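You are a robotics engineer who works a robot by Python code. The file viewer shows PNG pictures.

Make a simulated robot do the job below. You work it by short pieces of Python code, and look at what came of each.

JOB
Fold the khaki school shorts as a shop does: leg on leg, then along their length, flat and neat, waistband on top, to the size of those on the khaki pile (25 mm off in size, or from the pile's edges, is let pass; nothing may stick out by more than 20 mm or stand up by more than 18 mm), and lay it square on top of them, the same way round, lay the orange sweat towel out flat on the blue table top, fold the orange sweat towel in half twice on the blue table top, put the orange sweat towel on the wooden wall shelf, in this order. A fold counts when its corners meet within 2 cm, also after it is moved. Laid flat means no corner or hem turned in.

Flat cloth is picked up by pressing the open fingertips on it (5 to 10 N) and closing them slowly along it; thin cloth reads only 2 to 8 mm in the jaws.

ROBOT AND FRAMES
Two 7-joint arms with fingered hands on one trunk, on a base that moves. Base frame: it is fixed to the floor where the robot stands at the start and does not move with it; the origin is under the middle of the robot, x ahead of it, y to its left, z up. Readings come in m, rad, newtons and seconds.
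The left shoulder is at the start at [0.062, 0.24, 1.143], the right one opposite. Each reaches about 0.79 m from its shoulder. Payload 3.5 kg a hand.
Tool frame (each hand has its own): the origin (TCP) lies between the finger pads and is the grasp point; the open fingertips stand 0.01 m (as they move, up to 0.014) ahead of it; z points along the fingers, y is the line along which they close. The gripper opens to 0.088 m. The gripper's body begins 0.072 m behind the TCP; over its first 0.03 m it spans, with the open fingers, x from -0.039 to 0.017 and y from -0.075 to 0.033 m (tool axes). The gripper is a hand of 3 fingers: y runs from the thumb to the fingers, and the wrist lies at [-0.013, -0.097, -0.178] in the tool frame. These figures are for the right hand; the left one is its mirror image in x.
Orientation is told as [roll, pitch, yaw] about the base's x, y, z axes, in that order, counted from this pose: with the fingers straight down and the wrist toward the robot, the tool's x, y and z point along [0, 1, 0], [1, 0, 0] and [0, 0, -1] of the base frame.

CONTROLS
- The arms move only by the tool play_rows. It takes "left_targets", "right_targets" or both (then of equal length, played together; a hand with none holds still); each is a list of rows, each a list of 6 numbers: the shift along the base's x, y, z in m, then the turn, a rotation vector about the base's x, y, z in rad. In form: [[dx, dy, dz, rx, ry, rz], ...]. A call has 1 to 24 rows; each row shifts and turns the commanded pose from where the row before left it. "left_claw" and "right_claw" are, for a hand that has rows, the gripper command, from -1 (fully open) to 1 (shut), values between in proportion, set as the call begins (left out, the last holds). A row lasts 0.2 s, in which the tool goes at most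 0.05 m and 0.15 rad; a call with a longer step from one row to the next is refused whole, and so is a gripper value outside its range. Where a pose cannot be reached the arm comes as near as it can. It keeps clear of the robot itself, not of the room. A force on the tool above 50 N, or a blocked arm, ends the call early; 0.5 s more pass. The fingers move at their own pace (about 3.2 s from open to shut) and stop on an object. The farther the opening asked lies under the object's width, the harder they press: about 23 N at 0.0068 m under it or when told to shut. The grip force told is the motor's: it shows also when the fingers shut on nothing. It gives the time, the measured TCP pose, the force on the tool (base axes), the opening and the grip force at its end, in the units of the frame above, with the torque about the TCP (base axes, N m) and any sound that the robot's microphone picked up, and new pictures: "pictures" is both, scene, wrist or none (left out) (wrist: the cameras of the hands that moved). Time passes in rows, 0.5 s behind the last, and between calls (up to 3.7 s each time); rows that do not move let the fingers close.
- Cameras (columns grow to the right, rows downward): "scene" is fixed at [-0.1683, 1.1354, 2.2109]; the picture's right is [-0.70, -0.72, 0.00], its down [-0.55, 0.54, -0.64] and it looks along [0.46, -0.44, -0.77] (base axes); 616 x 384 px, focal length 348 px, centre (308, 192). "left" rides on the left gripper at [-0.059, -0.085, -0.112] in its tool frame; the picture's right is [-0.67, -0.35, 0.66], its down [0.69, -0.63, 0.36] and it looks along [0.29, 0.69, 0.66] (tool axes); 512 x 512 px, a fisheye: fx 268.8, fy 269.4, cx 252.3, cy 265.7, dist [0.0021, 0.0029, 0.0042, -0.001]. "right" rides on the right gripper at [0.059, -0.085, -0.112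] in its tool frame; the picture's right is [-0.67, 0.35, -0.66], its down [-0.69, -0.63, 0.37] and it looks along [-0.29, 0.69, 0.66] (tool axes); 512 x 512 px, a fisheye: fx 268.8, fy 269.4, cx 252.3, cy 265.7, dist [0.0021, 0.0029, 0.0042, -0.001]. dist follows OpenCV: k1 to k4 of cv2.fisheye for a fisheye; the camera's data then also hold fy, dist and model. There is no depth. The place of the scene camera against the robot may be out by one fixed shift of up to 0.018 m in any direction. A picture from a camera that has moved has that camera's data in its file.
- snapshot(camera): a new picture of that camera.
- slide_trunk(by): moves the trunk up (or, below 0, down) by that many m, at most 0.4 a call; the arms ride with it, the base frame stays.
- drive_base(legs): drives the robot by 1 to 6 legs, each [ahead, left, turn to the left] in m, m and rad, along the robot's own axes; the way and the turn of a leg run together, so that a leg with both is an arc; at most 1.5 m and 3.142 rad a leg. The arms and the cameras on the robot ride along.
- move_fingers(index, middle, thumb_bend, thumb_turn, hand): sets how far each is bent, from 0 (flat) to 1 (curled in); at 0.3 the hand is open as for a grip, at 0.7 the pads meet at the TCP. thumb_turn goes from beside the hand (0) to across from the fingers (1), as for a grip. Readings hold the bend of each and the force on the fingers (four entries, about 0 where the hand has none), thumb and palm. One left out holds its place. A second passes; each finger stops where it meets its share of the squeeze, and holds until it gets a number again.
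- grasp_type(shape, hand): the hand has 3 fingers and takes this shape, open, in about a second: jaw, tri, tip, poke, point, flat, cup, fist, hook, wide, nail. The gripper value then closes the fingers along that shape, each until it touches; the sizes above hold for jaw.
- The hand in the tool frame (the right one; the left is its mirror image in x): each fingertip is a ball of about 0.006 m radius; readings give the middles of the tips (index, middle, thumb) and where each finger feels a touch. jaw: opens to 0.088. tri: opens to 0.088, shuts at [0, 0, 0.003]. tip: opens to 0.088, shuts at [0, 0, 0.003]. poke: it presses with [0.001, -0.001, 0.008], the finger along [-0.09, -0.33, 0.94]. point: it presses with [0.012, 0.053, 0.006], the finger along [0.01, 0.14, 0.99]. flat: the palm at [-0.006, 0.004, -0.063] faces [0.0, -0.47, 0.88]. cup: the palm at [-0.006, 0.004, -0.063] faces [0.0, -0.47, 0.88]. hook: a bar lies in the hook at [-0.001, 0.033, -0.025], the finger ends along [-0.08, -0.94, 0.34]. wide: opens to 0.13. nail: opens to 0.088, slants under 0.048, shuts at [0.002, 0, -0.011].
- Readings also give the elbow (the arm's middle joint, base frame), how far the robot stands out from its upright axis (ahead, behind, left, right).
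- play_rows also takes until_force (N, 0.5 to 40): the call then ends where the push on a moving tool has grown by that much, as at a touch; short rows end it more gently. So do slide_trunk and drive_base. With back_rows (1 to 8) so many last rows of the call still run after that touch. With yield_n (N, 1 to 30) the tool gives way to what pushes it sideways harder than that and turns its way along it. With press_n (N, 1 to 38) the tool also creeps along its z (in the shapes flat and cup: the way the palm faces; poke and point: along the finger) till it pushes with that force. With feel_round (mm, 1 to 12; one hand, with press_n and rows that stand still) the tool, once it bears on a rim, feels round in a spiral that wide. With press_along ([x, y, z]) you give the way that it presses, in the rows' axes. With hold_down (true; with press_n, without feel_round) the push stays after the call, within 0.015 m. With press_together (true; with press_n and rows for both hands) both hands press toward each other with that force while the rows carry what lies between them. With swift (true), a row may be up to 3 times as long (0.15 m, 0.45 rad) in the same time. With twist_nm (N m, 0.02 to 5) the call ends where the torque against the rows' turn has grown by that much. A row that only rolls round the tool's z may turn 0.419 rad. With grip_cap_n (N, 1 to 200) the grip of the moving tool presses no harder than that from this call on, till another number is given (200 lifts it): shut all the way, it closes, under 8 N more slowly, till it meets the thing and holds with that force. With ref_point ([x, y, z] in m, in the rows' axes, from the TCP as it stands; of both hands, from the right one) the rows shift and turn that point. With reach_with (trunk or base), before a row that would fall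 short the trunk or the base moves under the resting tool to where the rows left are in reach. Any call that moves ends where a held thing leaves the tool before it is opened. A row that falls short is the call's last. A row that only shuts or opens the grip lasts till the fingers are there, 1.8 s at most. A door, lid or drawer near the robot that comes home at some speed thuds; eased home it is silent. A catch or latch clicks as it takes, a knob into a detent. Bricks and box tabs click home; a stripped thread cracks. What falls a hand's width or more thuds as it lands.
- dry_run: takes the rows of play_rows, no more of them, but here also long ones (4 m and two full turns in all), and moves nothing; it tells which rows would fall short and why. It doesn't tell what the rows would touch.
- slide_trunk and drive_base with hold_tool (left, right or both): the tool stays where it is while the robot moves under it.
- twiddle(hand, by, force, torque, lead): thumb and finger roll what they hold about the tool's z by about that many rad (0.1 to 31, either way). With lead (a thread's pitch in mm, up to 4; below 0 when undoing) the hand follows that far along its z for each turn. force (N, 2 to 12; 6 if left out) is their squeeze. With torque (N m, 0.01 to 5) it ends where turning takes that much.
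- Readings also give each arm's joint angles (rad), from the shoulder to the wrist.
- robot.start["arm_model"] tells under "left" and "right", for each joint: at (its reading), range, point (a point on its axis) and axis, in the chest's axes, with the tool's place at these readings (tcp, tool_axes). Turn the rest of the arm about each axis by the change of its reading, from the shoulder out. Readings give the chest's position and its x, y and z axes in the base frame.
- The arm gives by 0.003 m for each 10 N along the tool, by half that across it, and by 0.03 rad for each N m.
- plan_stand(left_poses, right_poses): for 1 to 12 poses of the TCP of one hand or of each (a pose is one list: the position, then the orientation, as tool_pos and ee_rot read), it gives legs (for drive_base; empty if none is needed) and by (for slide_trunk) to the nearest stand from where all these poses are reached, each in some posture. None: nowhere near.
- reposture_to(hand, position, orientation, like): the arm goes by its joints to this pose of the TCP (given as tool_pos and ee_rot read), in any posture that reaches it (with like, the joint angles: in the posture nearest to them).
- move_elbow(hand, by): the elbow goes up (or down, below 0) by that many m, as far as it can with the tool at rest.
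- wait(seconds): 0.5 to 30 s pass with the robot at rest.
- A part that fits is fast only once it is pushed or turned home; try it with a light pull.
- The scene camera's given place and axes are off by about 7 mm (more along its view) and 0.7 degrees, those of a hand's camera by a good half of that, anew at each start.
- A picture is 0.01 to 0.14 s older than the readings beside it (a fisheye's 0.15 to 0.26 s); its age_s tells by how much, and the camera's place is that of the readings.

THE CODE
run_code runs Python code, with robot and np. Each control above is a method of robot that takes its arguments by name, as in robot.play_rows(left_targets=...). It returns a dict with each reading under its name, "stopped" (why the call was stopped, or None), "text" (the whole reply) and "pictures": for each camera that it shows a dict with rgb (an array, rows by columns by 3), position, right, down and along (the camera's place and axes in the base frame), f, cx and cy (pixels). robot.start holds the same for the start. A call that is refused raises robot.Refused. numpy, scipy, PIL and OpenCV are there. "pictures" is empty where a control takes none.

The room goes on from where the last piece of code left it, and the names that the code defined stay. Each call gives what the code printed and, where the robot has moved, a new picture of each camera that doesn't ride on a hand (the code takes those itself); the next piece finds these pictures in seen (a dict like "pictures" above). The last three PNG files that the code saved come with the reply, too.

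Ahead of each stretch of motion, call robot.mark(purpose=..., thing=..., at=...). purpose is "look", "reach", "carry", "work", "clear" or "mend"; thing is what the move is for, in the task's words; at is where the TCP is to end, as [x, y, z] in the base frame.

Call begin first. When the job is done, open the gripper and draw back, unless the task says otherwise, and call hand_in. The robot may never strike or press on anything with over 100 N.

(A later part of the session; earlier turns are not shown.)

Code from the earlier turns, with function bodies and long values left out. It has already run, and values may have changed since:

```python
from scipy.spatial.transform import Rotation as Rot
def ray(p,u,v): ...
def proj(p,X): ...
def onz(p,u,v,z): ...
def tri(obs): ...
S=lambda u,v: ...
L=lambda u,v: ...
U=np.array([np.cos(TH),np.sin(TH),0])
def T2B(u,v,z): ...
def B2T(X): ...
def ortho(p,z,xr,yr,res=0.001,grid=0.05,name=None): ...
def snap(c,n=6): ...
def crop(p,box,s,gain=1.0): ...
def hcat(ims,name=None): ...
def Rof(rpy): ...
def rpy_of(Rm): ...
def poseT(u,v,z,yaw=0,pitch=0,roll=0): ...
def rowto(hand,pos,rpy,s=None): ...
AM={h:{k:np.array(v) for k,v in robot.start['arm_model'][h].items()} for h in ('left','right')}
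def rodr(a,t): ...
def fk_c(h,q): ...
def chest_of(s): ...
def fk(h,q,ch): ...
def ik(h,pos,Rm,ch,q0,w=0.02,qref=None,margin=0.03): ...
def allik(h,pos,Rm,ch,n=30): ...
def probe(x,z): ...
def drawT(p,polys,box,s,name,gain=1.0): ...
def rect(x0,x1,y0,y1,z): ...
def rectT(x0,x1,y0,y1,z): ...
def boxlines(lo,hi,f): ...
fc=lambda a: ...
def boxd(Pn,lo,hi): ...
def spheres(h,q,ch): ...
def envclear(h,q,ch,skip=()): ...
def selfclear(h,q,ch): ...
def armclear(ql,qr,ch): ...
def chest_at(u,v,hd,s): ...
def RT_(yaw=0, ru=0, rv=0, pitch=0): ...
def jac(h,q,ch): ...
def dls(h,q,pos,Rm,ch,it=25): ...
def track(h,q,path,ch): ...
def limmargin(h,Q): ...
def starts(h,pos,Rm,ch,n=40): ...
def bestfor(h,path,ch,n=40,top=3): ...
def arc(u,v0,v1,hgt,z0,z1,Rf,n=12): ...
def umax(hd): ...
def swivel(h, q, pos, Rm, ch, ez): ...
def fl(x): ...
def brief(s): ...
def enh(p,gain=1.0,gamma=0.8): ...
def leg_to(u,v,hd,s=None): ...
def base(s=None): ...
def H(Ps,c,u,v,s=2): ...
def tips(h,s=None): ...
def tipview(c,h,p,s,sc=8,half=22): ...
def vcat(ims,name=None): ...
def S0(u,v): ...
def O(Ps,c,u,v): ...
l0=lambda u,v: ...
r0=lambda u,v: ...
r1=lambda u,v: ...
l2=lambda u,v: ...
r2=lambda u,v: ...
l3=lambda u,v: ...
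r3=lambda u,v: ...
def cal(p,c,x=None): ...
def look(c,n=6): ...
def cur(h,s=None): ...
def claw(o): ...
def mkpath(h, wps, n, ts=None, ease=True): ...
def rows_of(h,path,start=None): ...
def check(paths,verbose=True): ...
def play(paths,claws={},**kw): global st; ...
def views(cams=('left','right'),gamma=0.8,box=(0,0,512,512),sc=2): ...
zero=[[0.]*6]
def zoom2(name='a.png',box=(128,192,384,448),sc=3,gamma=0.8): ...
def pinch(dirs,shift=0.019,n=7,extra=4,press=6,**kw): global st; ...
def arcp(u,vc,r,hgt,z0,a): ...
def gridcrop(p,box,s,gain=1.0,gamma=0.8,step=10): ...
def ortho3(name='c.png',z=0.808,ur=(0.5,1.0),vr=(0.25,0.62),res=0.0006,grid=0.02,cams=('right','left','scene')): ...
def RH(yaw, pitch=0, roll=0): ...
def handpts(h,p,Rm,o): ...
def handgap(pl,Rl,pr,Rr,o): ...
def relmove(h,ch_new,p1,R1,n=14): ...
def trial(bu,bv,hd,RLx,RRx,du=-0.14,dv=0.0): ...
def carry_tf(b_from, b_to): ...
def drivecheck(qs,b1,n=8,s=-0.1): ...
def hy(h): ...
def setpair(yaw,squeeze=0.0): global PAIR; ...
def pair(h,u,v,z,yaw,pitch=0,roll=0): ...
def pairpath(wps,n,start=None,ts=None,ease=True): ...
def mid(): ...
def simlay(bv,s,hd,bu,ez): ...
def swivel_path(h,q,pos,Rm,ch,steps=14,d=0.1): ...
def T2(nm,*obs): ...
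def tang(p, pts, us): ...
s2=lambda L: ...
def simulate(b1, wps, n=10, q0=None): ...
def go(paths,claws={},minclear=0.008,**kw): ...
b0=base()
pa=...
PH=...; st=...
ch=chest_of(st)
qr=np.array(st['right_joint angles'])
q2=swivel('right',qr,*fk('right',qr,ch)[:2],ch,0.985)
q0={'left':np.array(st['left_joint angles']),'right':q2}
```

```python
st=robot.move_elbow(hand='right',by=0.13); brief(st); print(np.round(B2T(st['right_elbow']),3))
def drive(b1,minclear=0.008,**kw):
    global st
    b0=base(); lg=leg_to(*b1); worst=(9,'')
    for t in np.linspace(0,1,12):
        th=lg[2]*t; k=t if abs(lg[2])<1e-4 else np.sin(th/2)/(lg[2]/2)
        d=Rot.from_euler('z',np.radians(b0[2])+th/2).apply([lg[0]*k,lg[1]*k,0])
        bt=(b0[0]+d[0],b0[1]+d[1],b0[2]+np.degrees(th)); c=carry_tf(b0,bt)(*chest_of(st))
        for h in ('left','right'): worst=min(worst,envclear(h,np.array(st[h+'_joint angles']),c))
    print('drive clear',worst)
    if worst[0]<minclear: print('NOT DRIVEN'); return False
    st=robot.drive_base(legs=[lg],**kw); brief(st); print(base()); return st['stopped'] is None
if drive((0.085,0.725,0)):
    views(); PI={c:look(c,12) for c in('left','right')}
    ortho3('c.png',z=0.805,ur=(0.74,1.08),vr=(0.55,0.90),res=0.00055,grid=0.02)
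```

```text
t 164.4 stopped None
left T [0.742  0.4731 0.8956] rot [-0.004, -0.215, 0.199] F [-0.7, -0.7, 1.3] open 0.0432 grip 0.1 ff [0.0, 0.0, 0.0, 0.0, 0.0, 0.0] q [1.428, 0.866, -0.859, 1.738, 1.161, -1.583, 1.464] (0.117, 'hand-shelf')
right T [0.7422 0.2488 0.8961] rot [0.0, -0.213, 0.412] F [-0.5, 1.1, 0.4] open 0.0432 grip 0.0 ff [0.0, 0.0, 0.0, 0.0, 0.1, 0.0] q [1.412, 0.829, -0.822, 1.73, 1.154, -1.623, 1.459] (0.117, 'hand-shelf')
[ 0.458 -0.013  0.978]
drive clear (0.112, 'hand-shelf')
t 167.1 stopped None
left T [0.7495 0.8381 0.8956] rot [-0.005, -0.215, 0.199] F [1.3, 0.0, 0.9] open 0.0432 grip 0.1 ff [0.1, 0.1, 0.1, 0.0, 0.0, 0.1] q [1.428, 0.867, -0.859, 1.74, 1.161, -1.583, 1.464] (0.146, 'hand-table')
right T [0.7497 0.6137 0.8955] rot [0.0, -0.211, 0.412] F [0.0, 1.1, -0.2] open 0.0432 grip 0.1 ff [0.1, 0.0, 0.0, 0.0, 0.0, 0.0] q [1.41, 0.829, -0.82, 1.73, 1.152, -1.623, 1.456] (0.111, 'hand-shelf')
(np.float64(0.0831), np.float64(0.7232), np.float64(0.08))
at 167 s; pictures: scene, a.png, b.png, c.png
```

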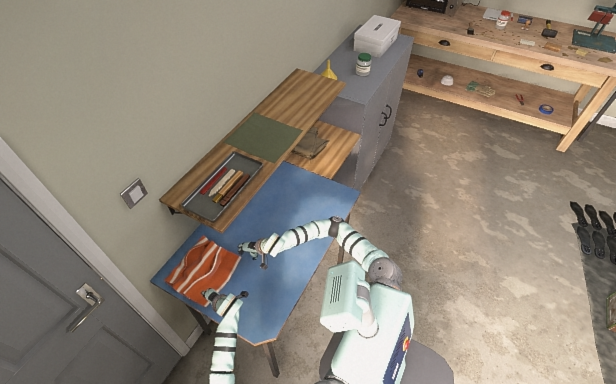

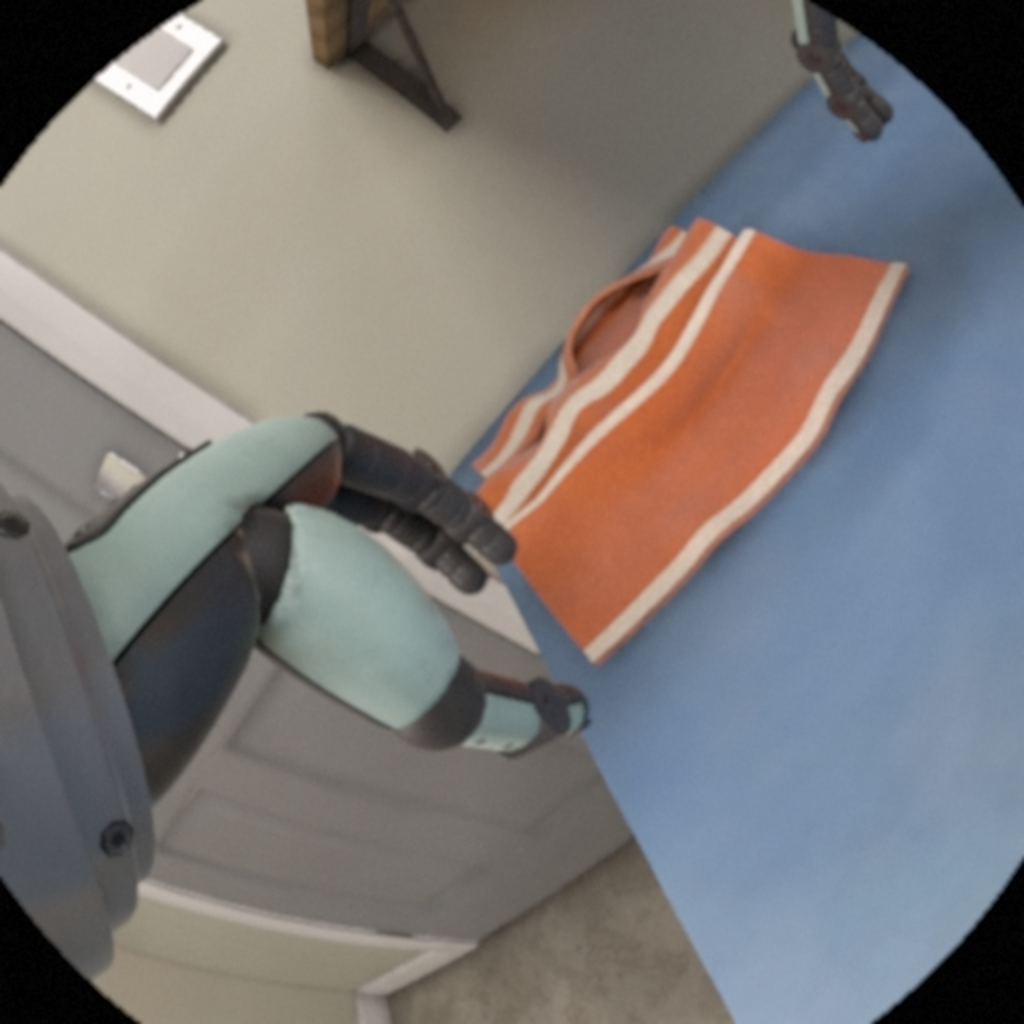

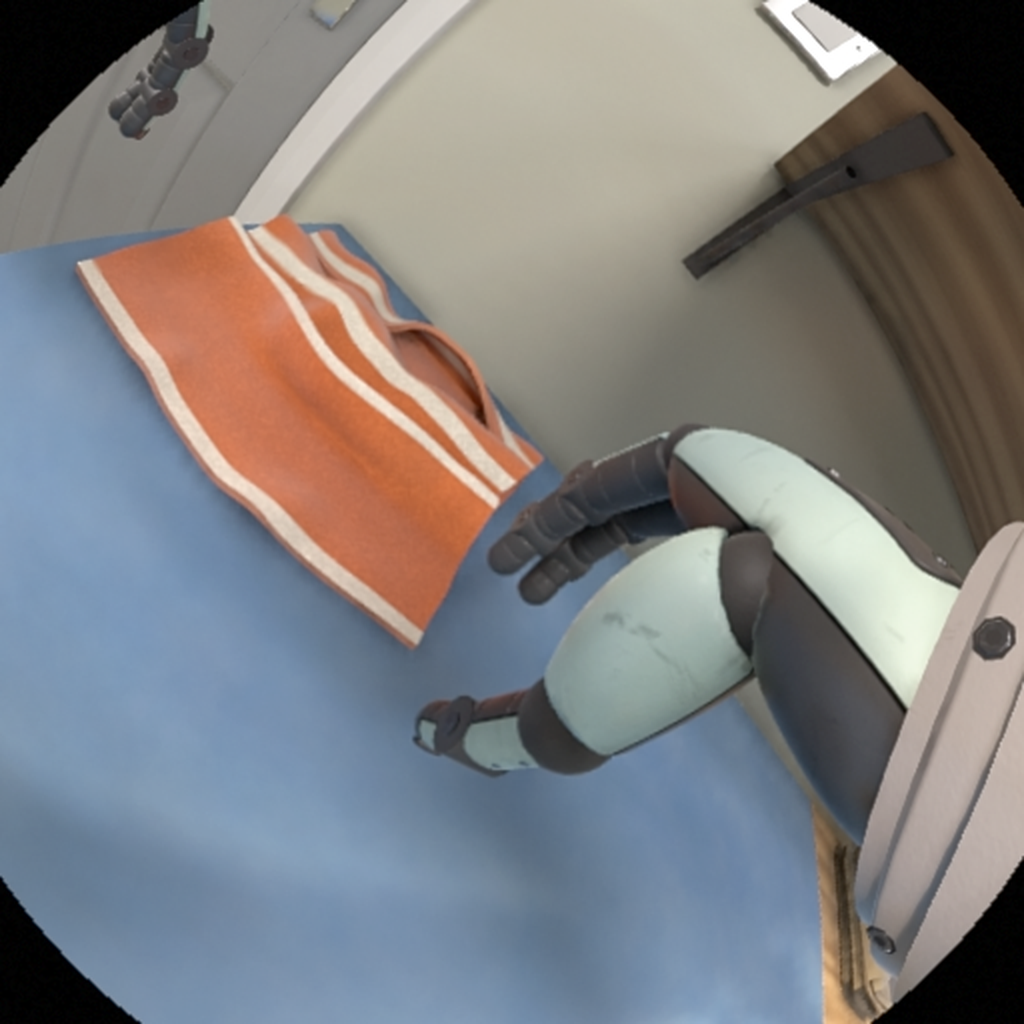

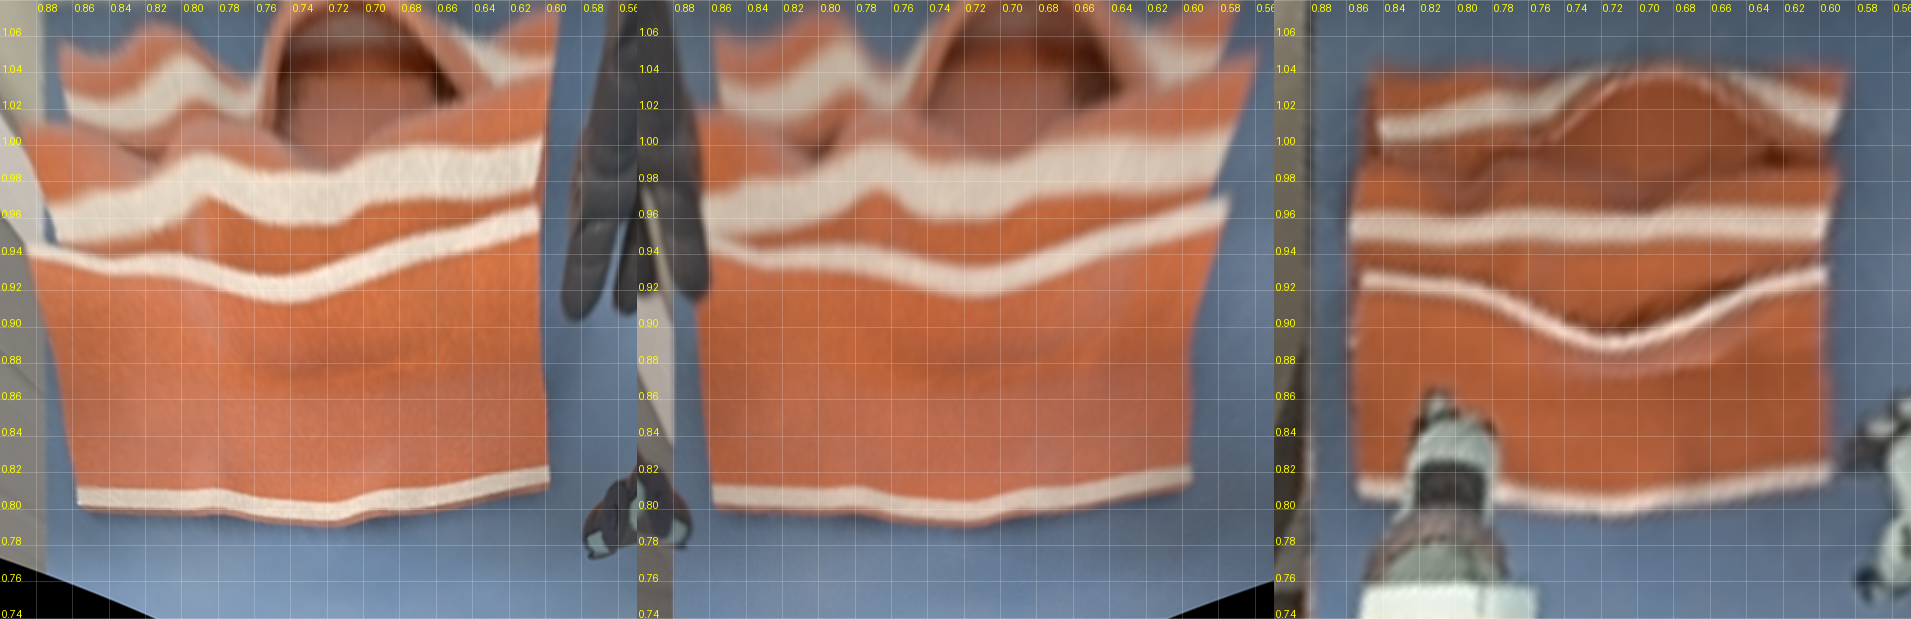

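```python
robot.mark(purpose='reach',thing='orange sweat towel',at=fl(T2B(0.814,0.836,0.812)))
pa={'left':mkpath('left',[(T2B(0.806,0.836,0.845),RH(-2,-6,0)),(T2B(0.814,0.836,0.8135),RH(-1,-4,0))],9),
    'right':mkpath('right',[(T2B(0.815,0.618,0.845),RH(5,-6,0)),(T2B(0.823,0.618,0.8135),RH(5,-4,0))],9)}
if go(pa,{'left':0.037,'right':0.037}):
    st=robot.play_rows(left_targets=zero*4,right_targets=zero*4,press_n=6); brief(st)
    for h in ('left','right'): print(h,np.round([B2T(t) for t in tips(h)],3).tolist())
    views(box=(128,192,384,448),sc=3)
```

```text
left ikerr 0.0004 (0.062, 'hand-table') (0.173, 'upper-trunk') lim 0.82 maxstep 0.015 0.027 qend [ 1.46  0.64 -0.93  1.22  1.11 -1.39  1.26] elbow [0.487 1.037 0.964]
right ikerr 0.0004 (0.062, 'hand-table') (0.171, 'upper-trunk') lim 0.84 maxstep 0.016 0.022 qend [ 1.46  0.59 -0.88  1.15  1.1  -1.34  1.13] elbow [0.49  0.419 0.96 ]
arms (0.055, 'Lcam-Rcam')
dry: ['every row is in reach']
t 169.4 stopped None
left T [0.815  0.8352 0.8134] rot [0.003, -0.073, 0.283] F [-2.4, 0.5, 3.9] open 0.0368 grip 0.0 ff [0.1, 0.0, 0.1, 0.0, 0.0, 0.0] q [1.456, 0.639, -0.916, 1.234, 1.101, -1.407, 1.264] (0.066, 'hand-table')
right T [0.8232 0.6168 0.8138] rot [0.002, -0.075, 0.394] F [-1.6, 2.1, 0.6] open 0.0365 grip 0.2 ff [0.1, 0.1, 0.0, 0.1, 0.0, 0.0] q [1.452, 0.602, -0.869, 1.169, 1.1, -1.354, 1.126] (0.065, 'hand-table')
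  >> left joints allow a turn about the tool's z of: [1.222, -1.047]
  >> right joints allow a turn about the tool's z of: [1.047, -1.047]
t 170.3 stopped None
left T [0.814  0.8353 0.8119] rot [0.003, -0.075, 0.283] F [-2.3, -0.8, 4.5] open 0.0368 grip 0.1 ff [0.1, 0.0, 0.0, 0.0, 0.0, 0.1] q [1.452, 0.637, -0.916, 1.23, 1.096, -1.401, 1.262] (0.064, 'hand-table')
right T [0.823  0.6172 0.8117] rot [0.003, -0.075, 0.394] F [-0.8, 2.2, 5.9] open 0.0362 grip 0.0 ff [0.0, 0.0, 0.0, 0.0, 4.3, 0.0] q [1.449, 0.599, -0.869, 1.161, 1.096, -1.344, 1.121] (0.063, 'hand-table')
  >> left_mean force: [-2.08, -0.39, 3.51]
  >> right_mean force: [-0.51, 1.81, 3.56]
  >> right_touch: [-, -, [0.0042, -0.0281, 0.0109]]
  >> left joints allow a turn about the tool's z of: [1.222, -1.047]
  >> right joints allow a turn about the tool's z of: [1.047, -1.047]
left [[0.838, 0.829, 0.81], [0.839, 0.844, 0.811], [0.789, 0.836, 0.807]]
right [[0.847, 0.624, 0.811], [0.847, 0.61, 0.81], [0.798, 0.615, 0.808]]
at 170 s; pictures: scene, a.png, b.png
```

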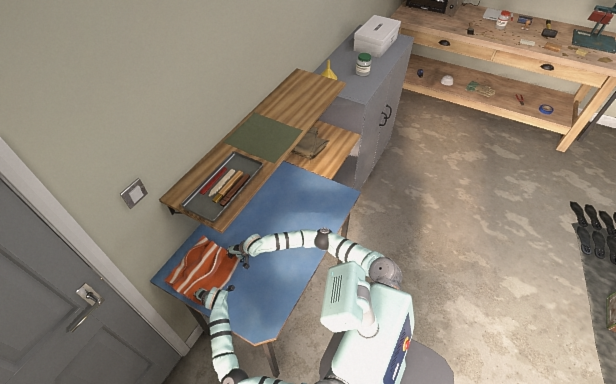

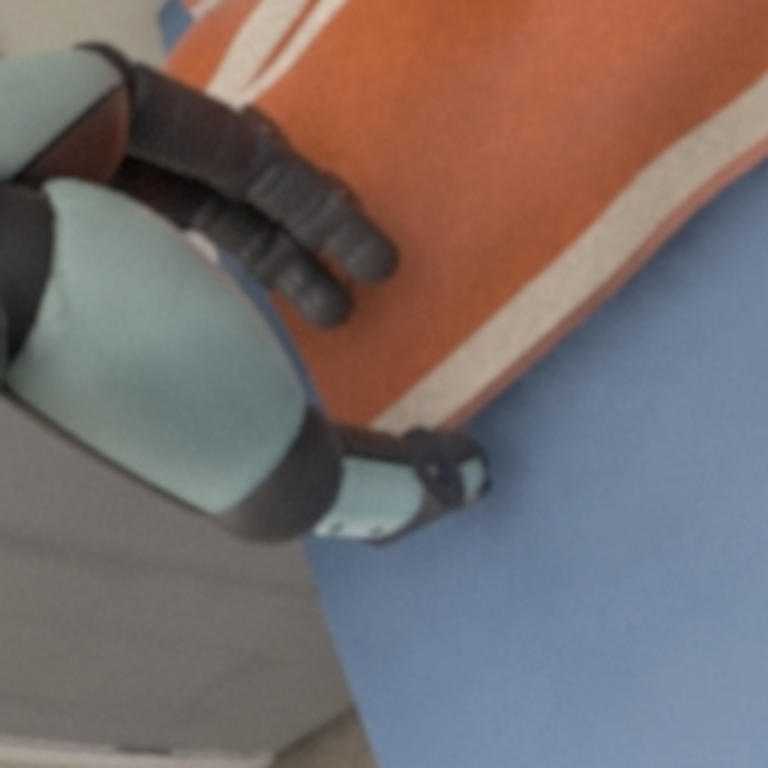

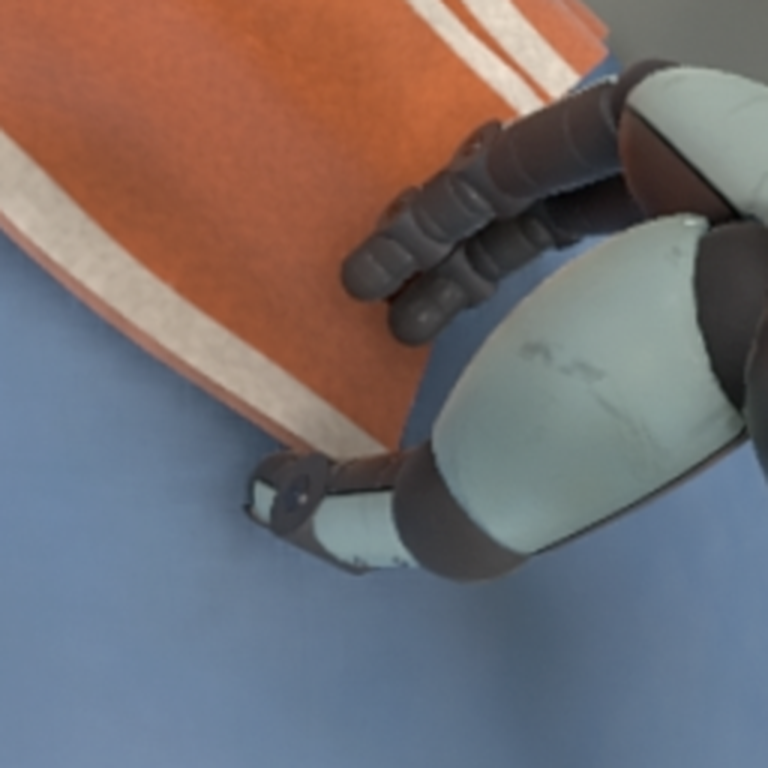

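```python
pinch({'left':hy('left'),'right':hy('right')},shift=0.016,n=6,extra=4,press=7,grip_cap_n=12)
for h in ('left','right'): print(h,np.round([B2T(t) for t in tips(h)],3).tolist())
views(box=(128,192,384,448),sc=3)
```

```text
t 172.8 stopped None
left T [0.8304 0.8343 0.8126] rot [0.004, -0.077, 0.283] F [0.2, 0.3, 7.8] open 0.0 grip 12.1 ff [0.0, 0.0, 0.1, 0.0, 0.1, 0.0] q [1.484, 0.592, -0.915, 1.112, 1.091, -1.346, 1.187] (0.065, 'hand-table')
right T [0.8388 0.6192 0.8124] rot [0.005, -0.077, 0.394] F [-0.4, 0.3, 6.3] open 0.0 grip 12.2 ff [0.0, 0.1, 0.1, 0.0, 0.0, 0.1] q [1.485, 0.552, -0.867, 1.037, 1.091, -1.288, 1.045] (0.064, 'hand-table')
  >> left_mean force: [1.43, 0.24, 6.29]
  >> right_mean force: [-0.35, 0.7, 7.55]
  >> left joints allow a turn about the tool's z of: [1.047, -0.873]
  >> right joints allow a turn about the tool's z of: [0.873, -0.873]
left [[0.834, 0.826, 0.809], [0.833, 0.843, 0.81], [0.82, 0.834, 0.81]]
right [[0.843, 0.624, 0.808], [0.843, 0.611, 0.81], [0.827, 0.619, 0.809]]
at 173 s; pictures: scene, a.png, b.png
```

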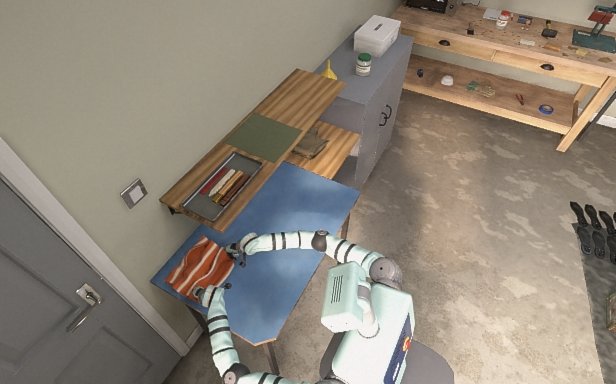

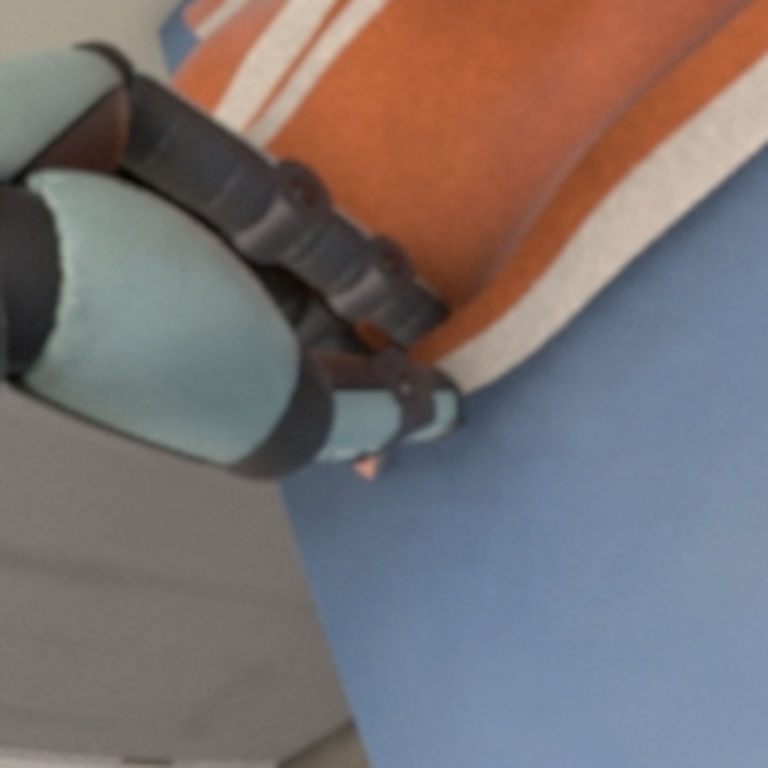

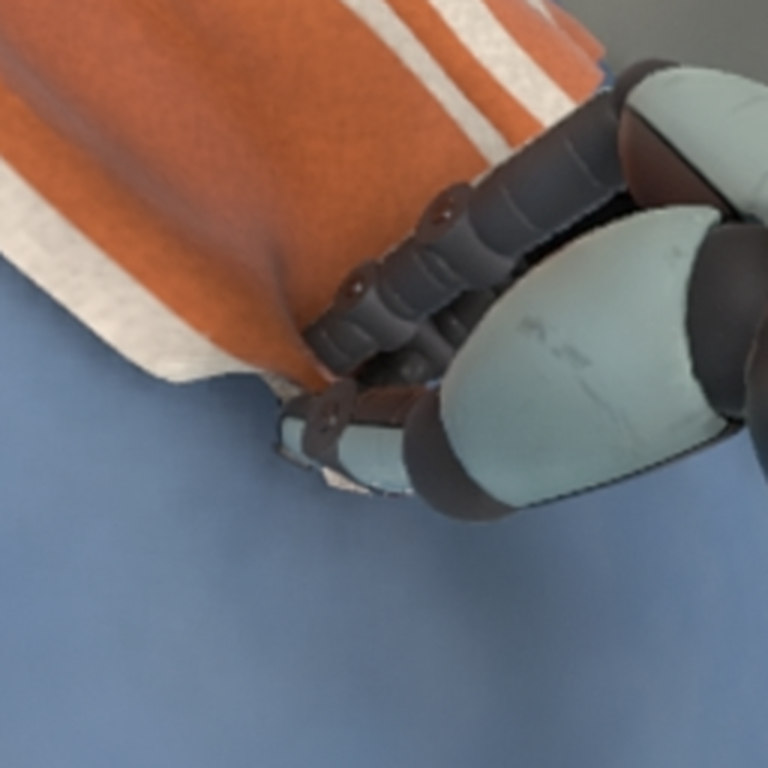

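```python
robot.mark(purpose='work',thing='orange sweat towel',at=fl(T2B(0.64,0.835,1.31)))
pa={h:mkpath(h,[(T2B(0.812+du_,v,0.85),RH(y,-6,0)),(T2B(0.765,v,0.93),RH(y,-10,0))],6) for h,v,y,du_ in (('left',0.835,-1,0),('right',0.617,4,0.005))}
go(pa); views()
```

```text
left ikerr 0.0004 (0.075, 'hand-table') (0.17, 'upper-trunk') lim 0.91 maxstep 0.029 0.021 qend [ 1.52  0.8  -0.84  1.6   1.26 -1.72  1.5 ] elbow [0.48  1.074 1.004]
right ikerr 0.0000 (0.058, 'wrist-shelf') (0.169, 'upper-trunk') lim 0.92 maxstep 0.030 0.022 qend [ 1.51  0.77 -0.79  1.59  1.24 -1.71  1.43] elbow [0.482 0.374 0.995]
arms (0.053, 'Lcam-Rcam')
dry: ['every row is in reach']
t 174.8 stopped None
left T [0.7659 0.8357 0.9268] rot [0.0, -0.166, 0.292] F [-1.2, -1.1, 1.1] open 0.0 grip 12.1 ff [0.1, 0.0, 0.0, 0.0, 0.0, 0.0] q [1.52, 0.794, -0.822, 1.607, 1.265, -1.745, 1.513] (0.159, 'cam-shelf')
right T [0.7657 0.6158 0.9271] rot [-0.002, -0.169, 0.37] F [0.6, 0.9, -0.5] open 0.0 grip 11.6 ff [0.0, 0.0, 0.0, 0.0, 0.0, 0.0] q [1.496, 0.77, -0.777, 1.606, 1.25, -1.731, 1.442] (0.075, 'hand-shelf')
  >> left joints allow a turn about the tool's z of: [1.92, -1.047]
  >> right joints allow a turn about the tool's z of: [1.222, -1.92]
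at 175 s; pictures: scene, a.png, b.png
```

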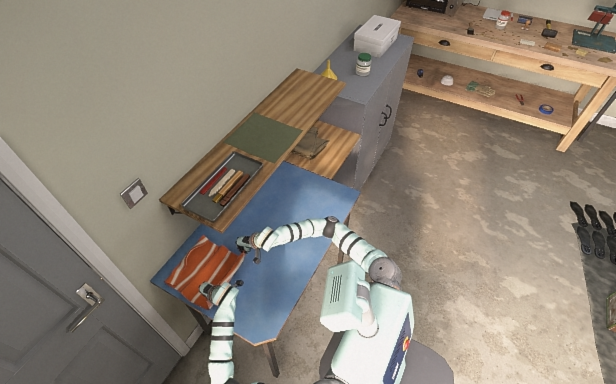

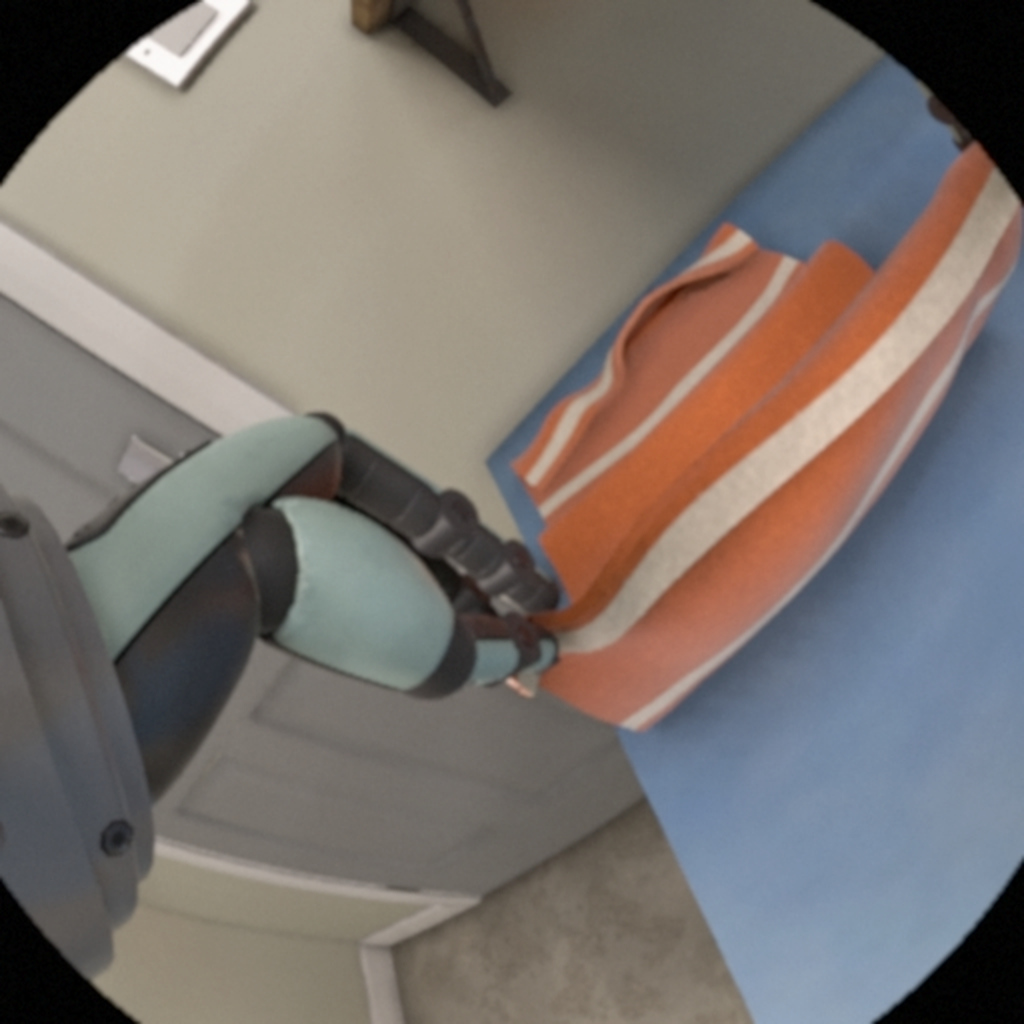

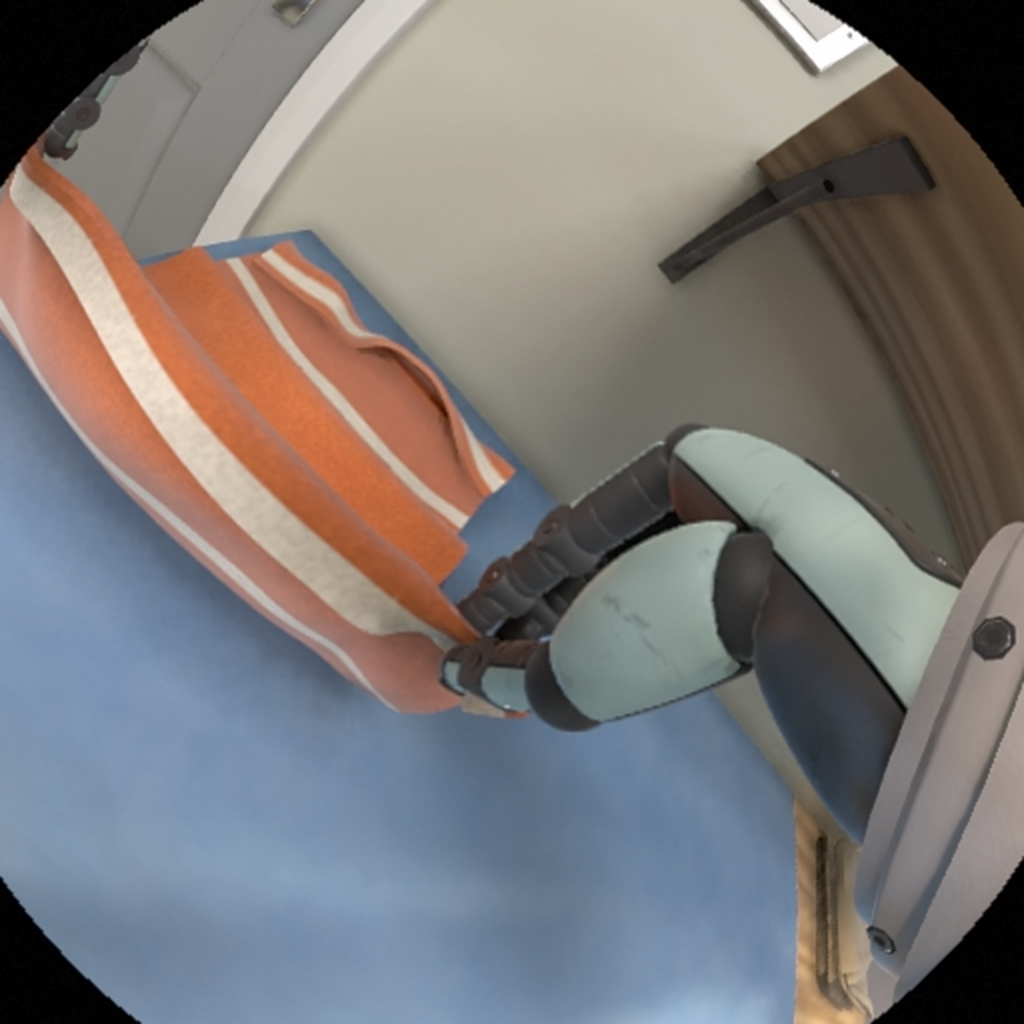

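```python
pa={h:mkpath(h,[(T2B(0.69,v,1.06),RH(y,-18,0)),(T2B(0.655,v,1.32),RH(y,-28,0))],14) for h,v,y in (('left',0.836,-1),('right',0.616,3))}
go(pa); views()
```

```text
left ikerr 0.0000 (0.16, 'fing-shelf') (0.075, 'wrist-trunk') lim 0.56 maxstep 0.038 0.033 qend [ 2.27  0.87 -0.67  1.43  1.78 -2.3   1.63] elbow [0.448 1.035 1.214]
right ikerr 0.0000 (0.054, 'fing-shelf') (0.075, 'wrist-trunk') lim 0.56 maxstep 0.038 0.032 qend [ 2.26  0.83 -0.64  1.42  1.76 -2.3   1.6 ] elbow [0.453 0.415 1.21 ]
arms (0.054, 'Lcam-Rcam')
dry: ['every row is in reach']
t 179.0 stopped None
left T [0.6541 0.8369 1.3194] rot [-0.002, -0.489, 0.284] F [0.4, 1.5, -0.2] open 0.0 grip 11.9 ff [0.0, 0.1, 0.0, 0.1, 0.0, 0.0] q [2.295, 0.885, -0.714, 1.433, 1.791, -2.264, 1.623] (0.302, 'fing-tray')
right T [0.6554 0.6164 1.3199] rot [-0.002, -0.483, 0.356] F [0.4, 2.1, 1.0] open 0.0 grip 12.5 ff [0.0, 0.0, 0.0, 0.0, 0.1, 0.0] q [2.278, 0.845, -0.665, 1.412, 1.773, -2.279, 1.597] (0.25, 'fing-tray')
  >> left joints allow a turn about the tool's z of: [1.745, -1.396]
  >> right joints allow a turn about the tool's z of: [1.396, -1.571]
at 182 s; pictures: scene, a.png, b.png
```

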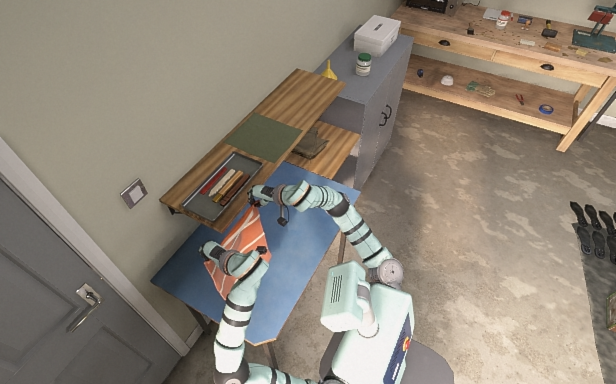

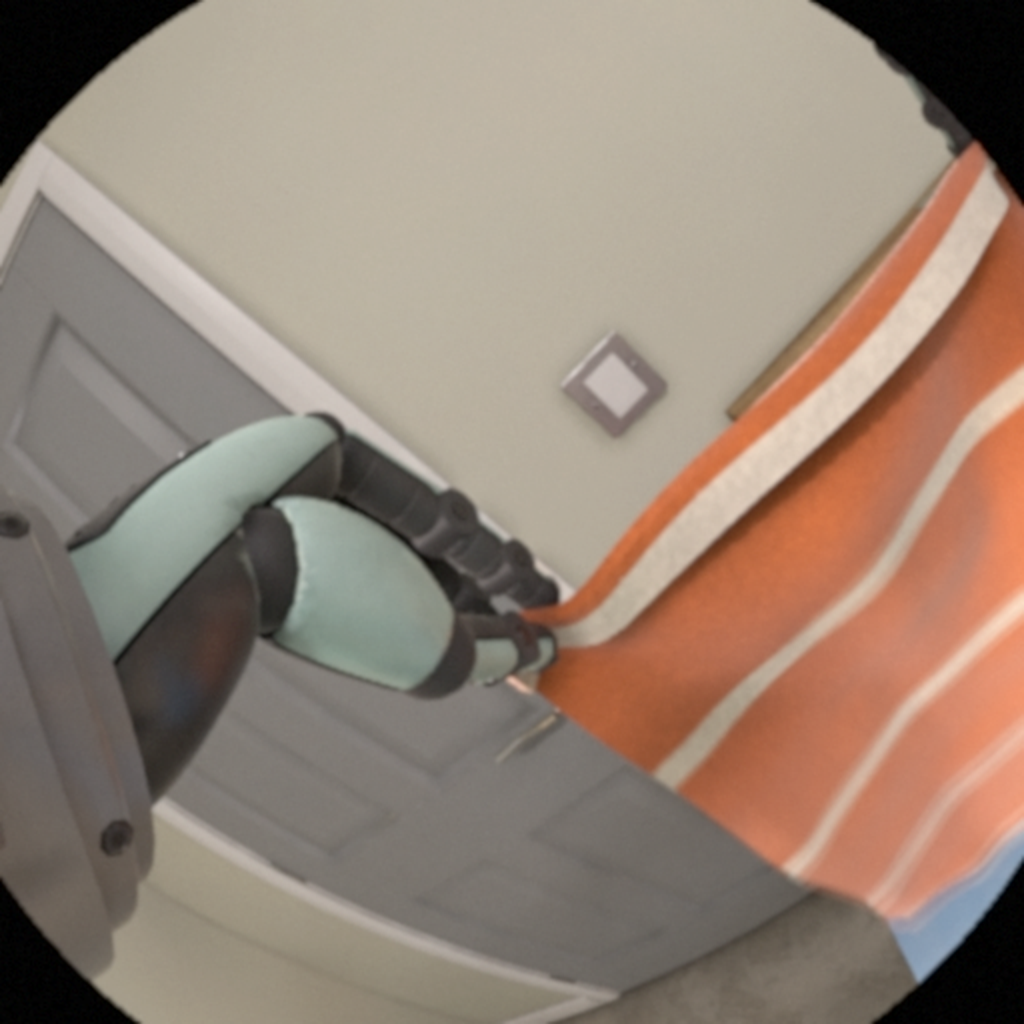

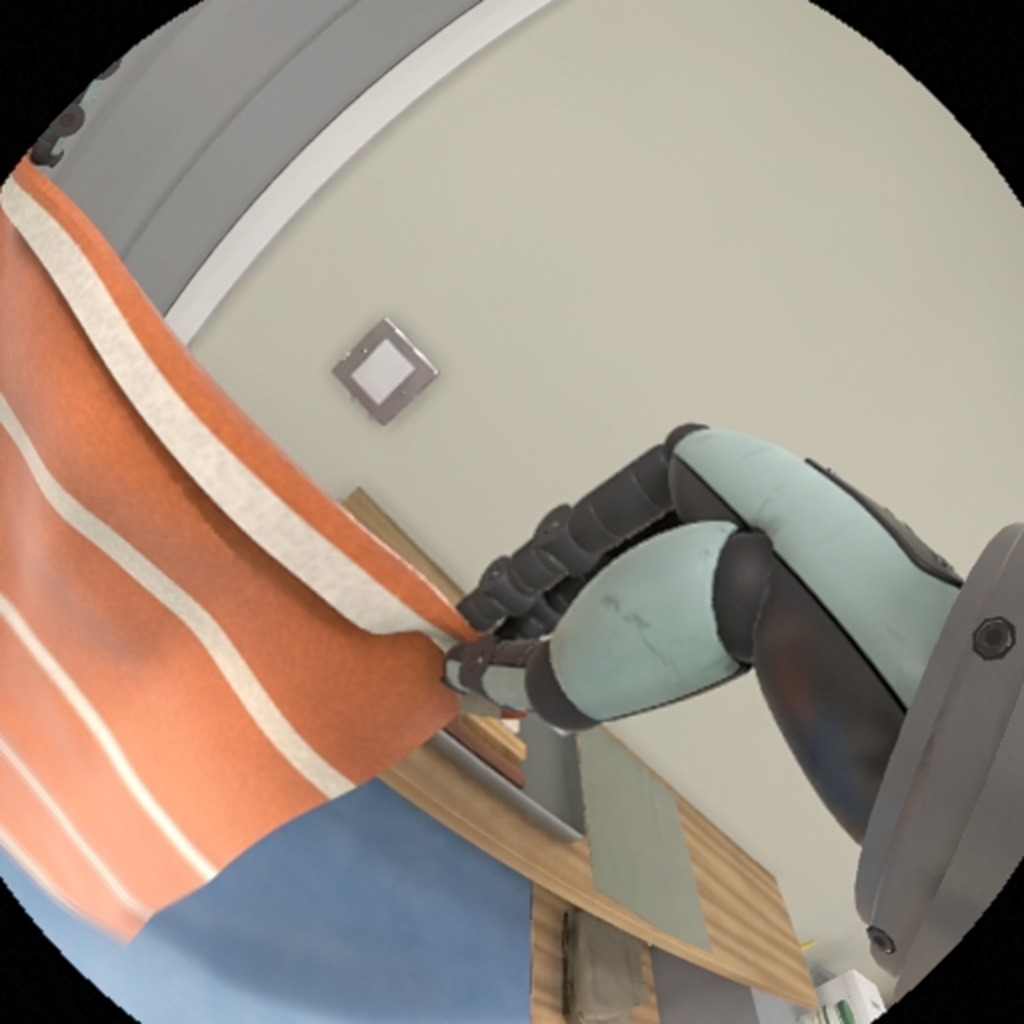

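```python
PJ={c:look(c,1) for c in('left','right','scene')}
gridcrop(PJ['scene'],(190,190,290,310),9,gain=1.0).save('a.png')
hcat([gridcrop(PJ['left'],(380,330,512,500),6,gain=0.9,gamma=1.1),gridcrop(PJ['right'],(0,330,132,500),6,gain=0.9,gamma=1.1)],'b.png')
def onu(p,a,b,u):
    o,d=ray(p,a,b); return B2T(o+d*(u-o@U)/(d@U))
for a,b in [(668,782),(795,872),(875,905),(900,925)]: print('L',np.round(onu(*H(PJ,'left',a,b),0.655),3))
for a,b in [(340,792),(215,878),(150,917),(128,943)]: print('R',np.round(onu(*H(PJ,'right',a,b),0.655),3))
```

```text
L [0.655 0.852 1.231]
L [0.655 0.859 1.105]
L [0.655 0.853 0.975]
L [0.655 0.859 0.884]
R [0.655 0.6   1.234]
R [0.655 0.593 1.111]
R [0.655 0.587 0.984]
R [0.655 0.571 0.878]
at 182 s; pictures: a.png, b.png
```

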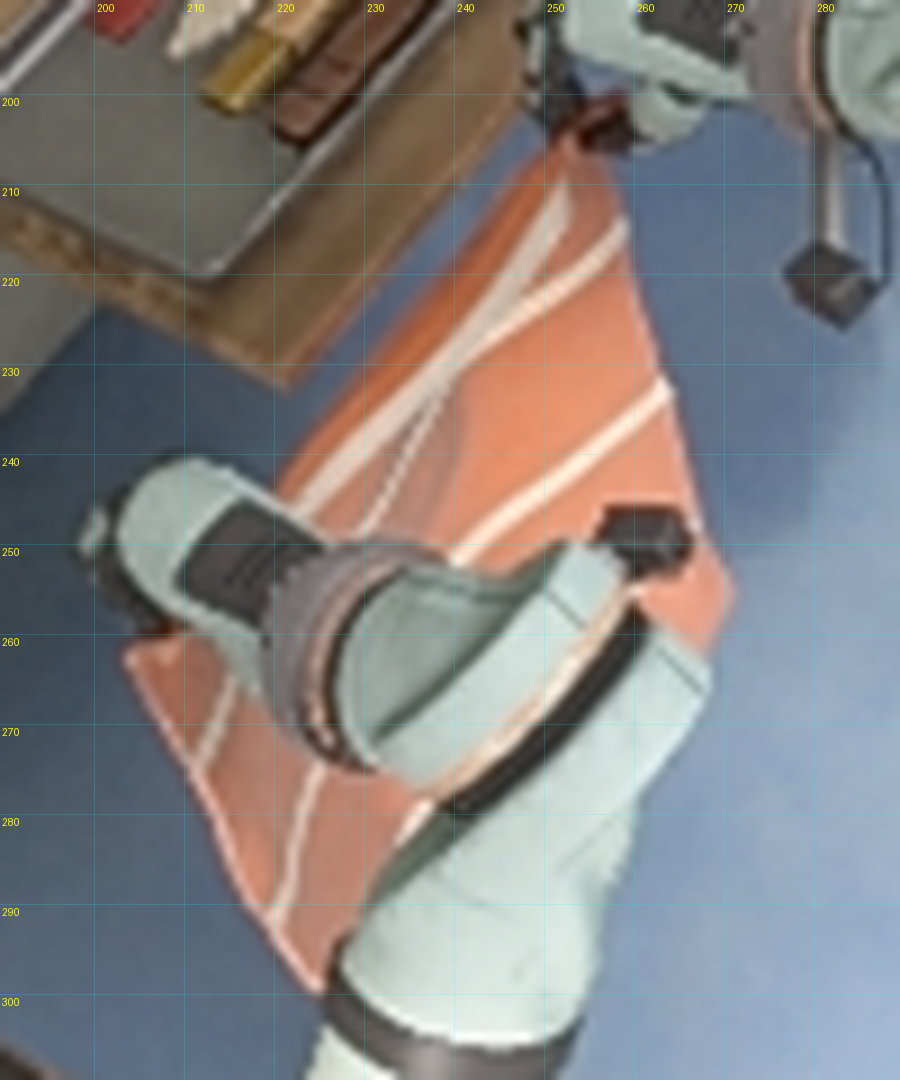

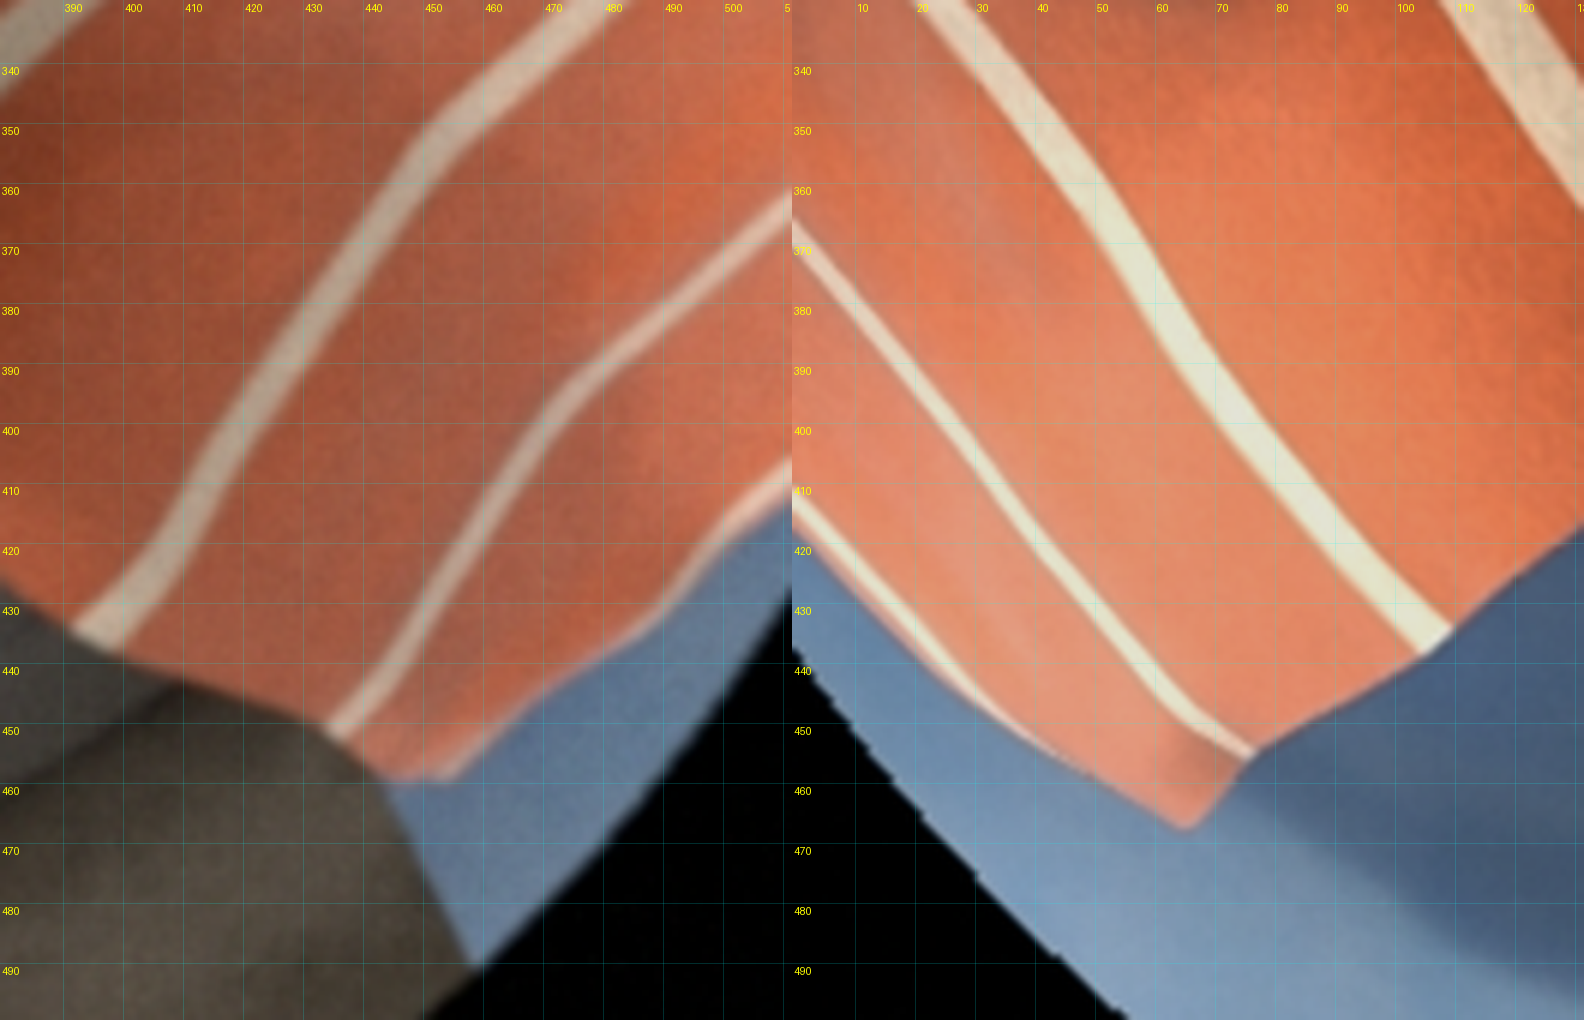

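```python
print(np.round(B2T(onz(PJ['scene'],575,225,0)),2), np.round(B2T(onz(PJ['scene'],585,300,0)),2))
robot.mark(purpose='work',thing='orange sweat towel',at=fl(T2B(1.02,0.47,0.82)))
if drive((-0.14,0.36,0)):
    b0=base(); vc=b0[1]
    pa={h:mkpath(h,[(T2B(0.435,vc+s*0.11,1.18),RH(y,-24,0)),(T2B(0.48,vc+s*0.11,0.98),RH(y,-18,0)),(T2B(0.62,vc+s*0.11,0.868),RH(y,-14,0))],16) for h,s,y in (('left',1,-2),('right',-1,2))}
    check(pa); views()
```

```text
[-0.89 -1.16  0.  ] [-0.98 -0.53  0.  ]
drive clear (0.25, 'fing-tray')
t 185.0 stopped None
left T [0.429  0.4718 1.3204] rot [0.0, -0.49, 0.283] F [0.3, 1.9, 1.3] open 0.0 grip 12.0 ff [0.0, 0.0, 0.1, 0.1, 0.0, 0.0] q [2.297, 0.883, -0.716, 1.431, 1.792, -2.264, 1.623] (0.411, 'fing-shelf')
right T [0.4307 0.2517 1.3205] rot [-0.004, -0.489, 0.356] F [0.4, 1.0, 0.6] open 0.0 grip 11.9 ff [0.0, 0.0, 0.0, 0.1, 0.0, 0.0] q [2.276, 0.845, -0.663, 1.415, 1.768, -2.276, 1.595] (0.41, 'fing-shelf')
(np.float64(-0.1371), np.float64(0.3589), np.float64(0.08))
left ikerr 0.0000 (0.115, 'hand-table') (0.072, 'wrist-trunk') lim 0.52 maxstep 0.045 0.022 qend [ 1.51  0.66 -0.91  1.22  0.98 -1.29  1.24] elbow [0.266 0.671 0.981]
right ikerr 0.0000 (0.115, 'hand-table') (0.073, 'wrist-trunk') lim 0.52 maxstep 0.045 0.022 qend [ 1.5   0.63 -0.88  1.21  0.97 -1.31  1.23] elbow [0.267 0.047 0.976]
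arms (0.054, 'Lcam-Rcam')
dry: ['every row is in reach']
at 189 s; pictures: scene, a.png, b.png
```

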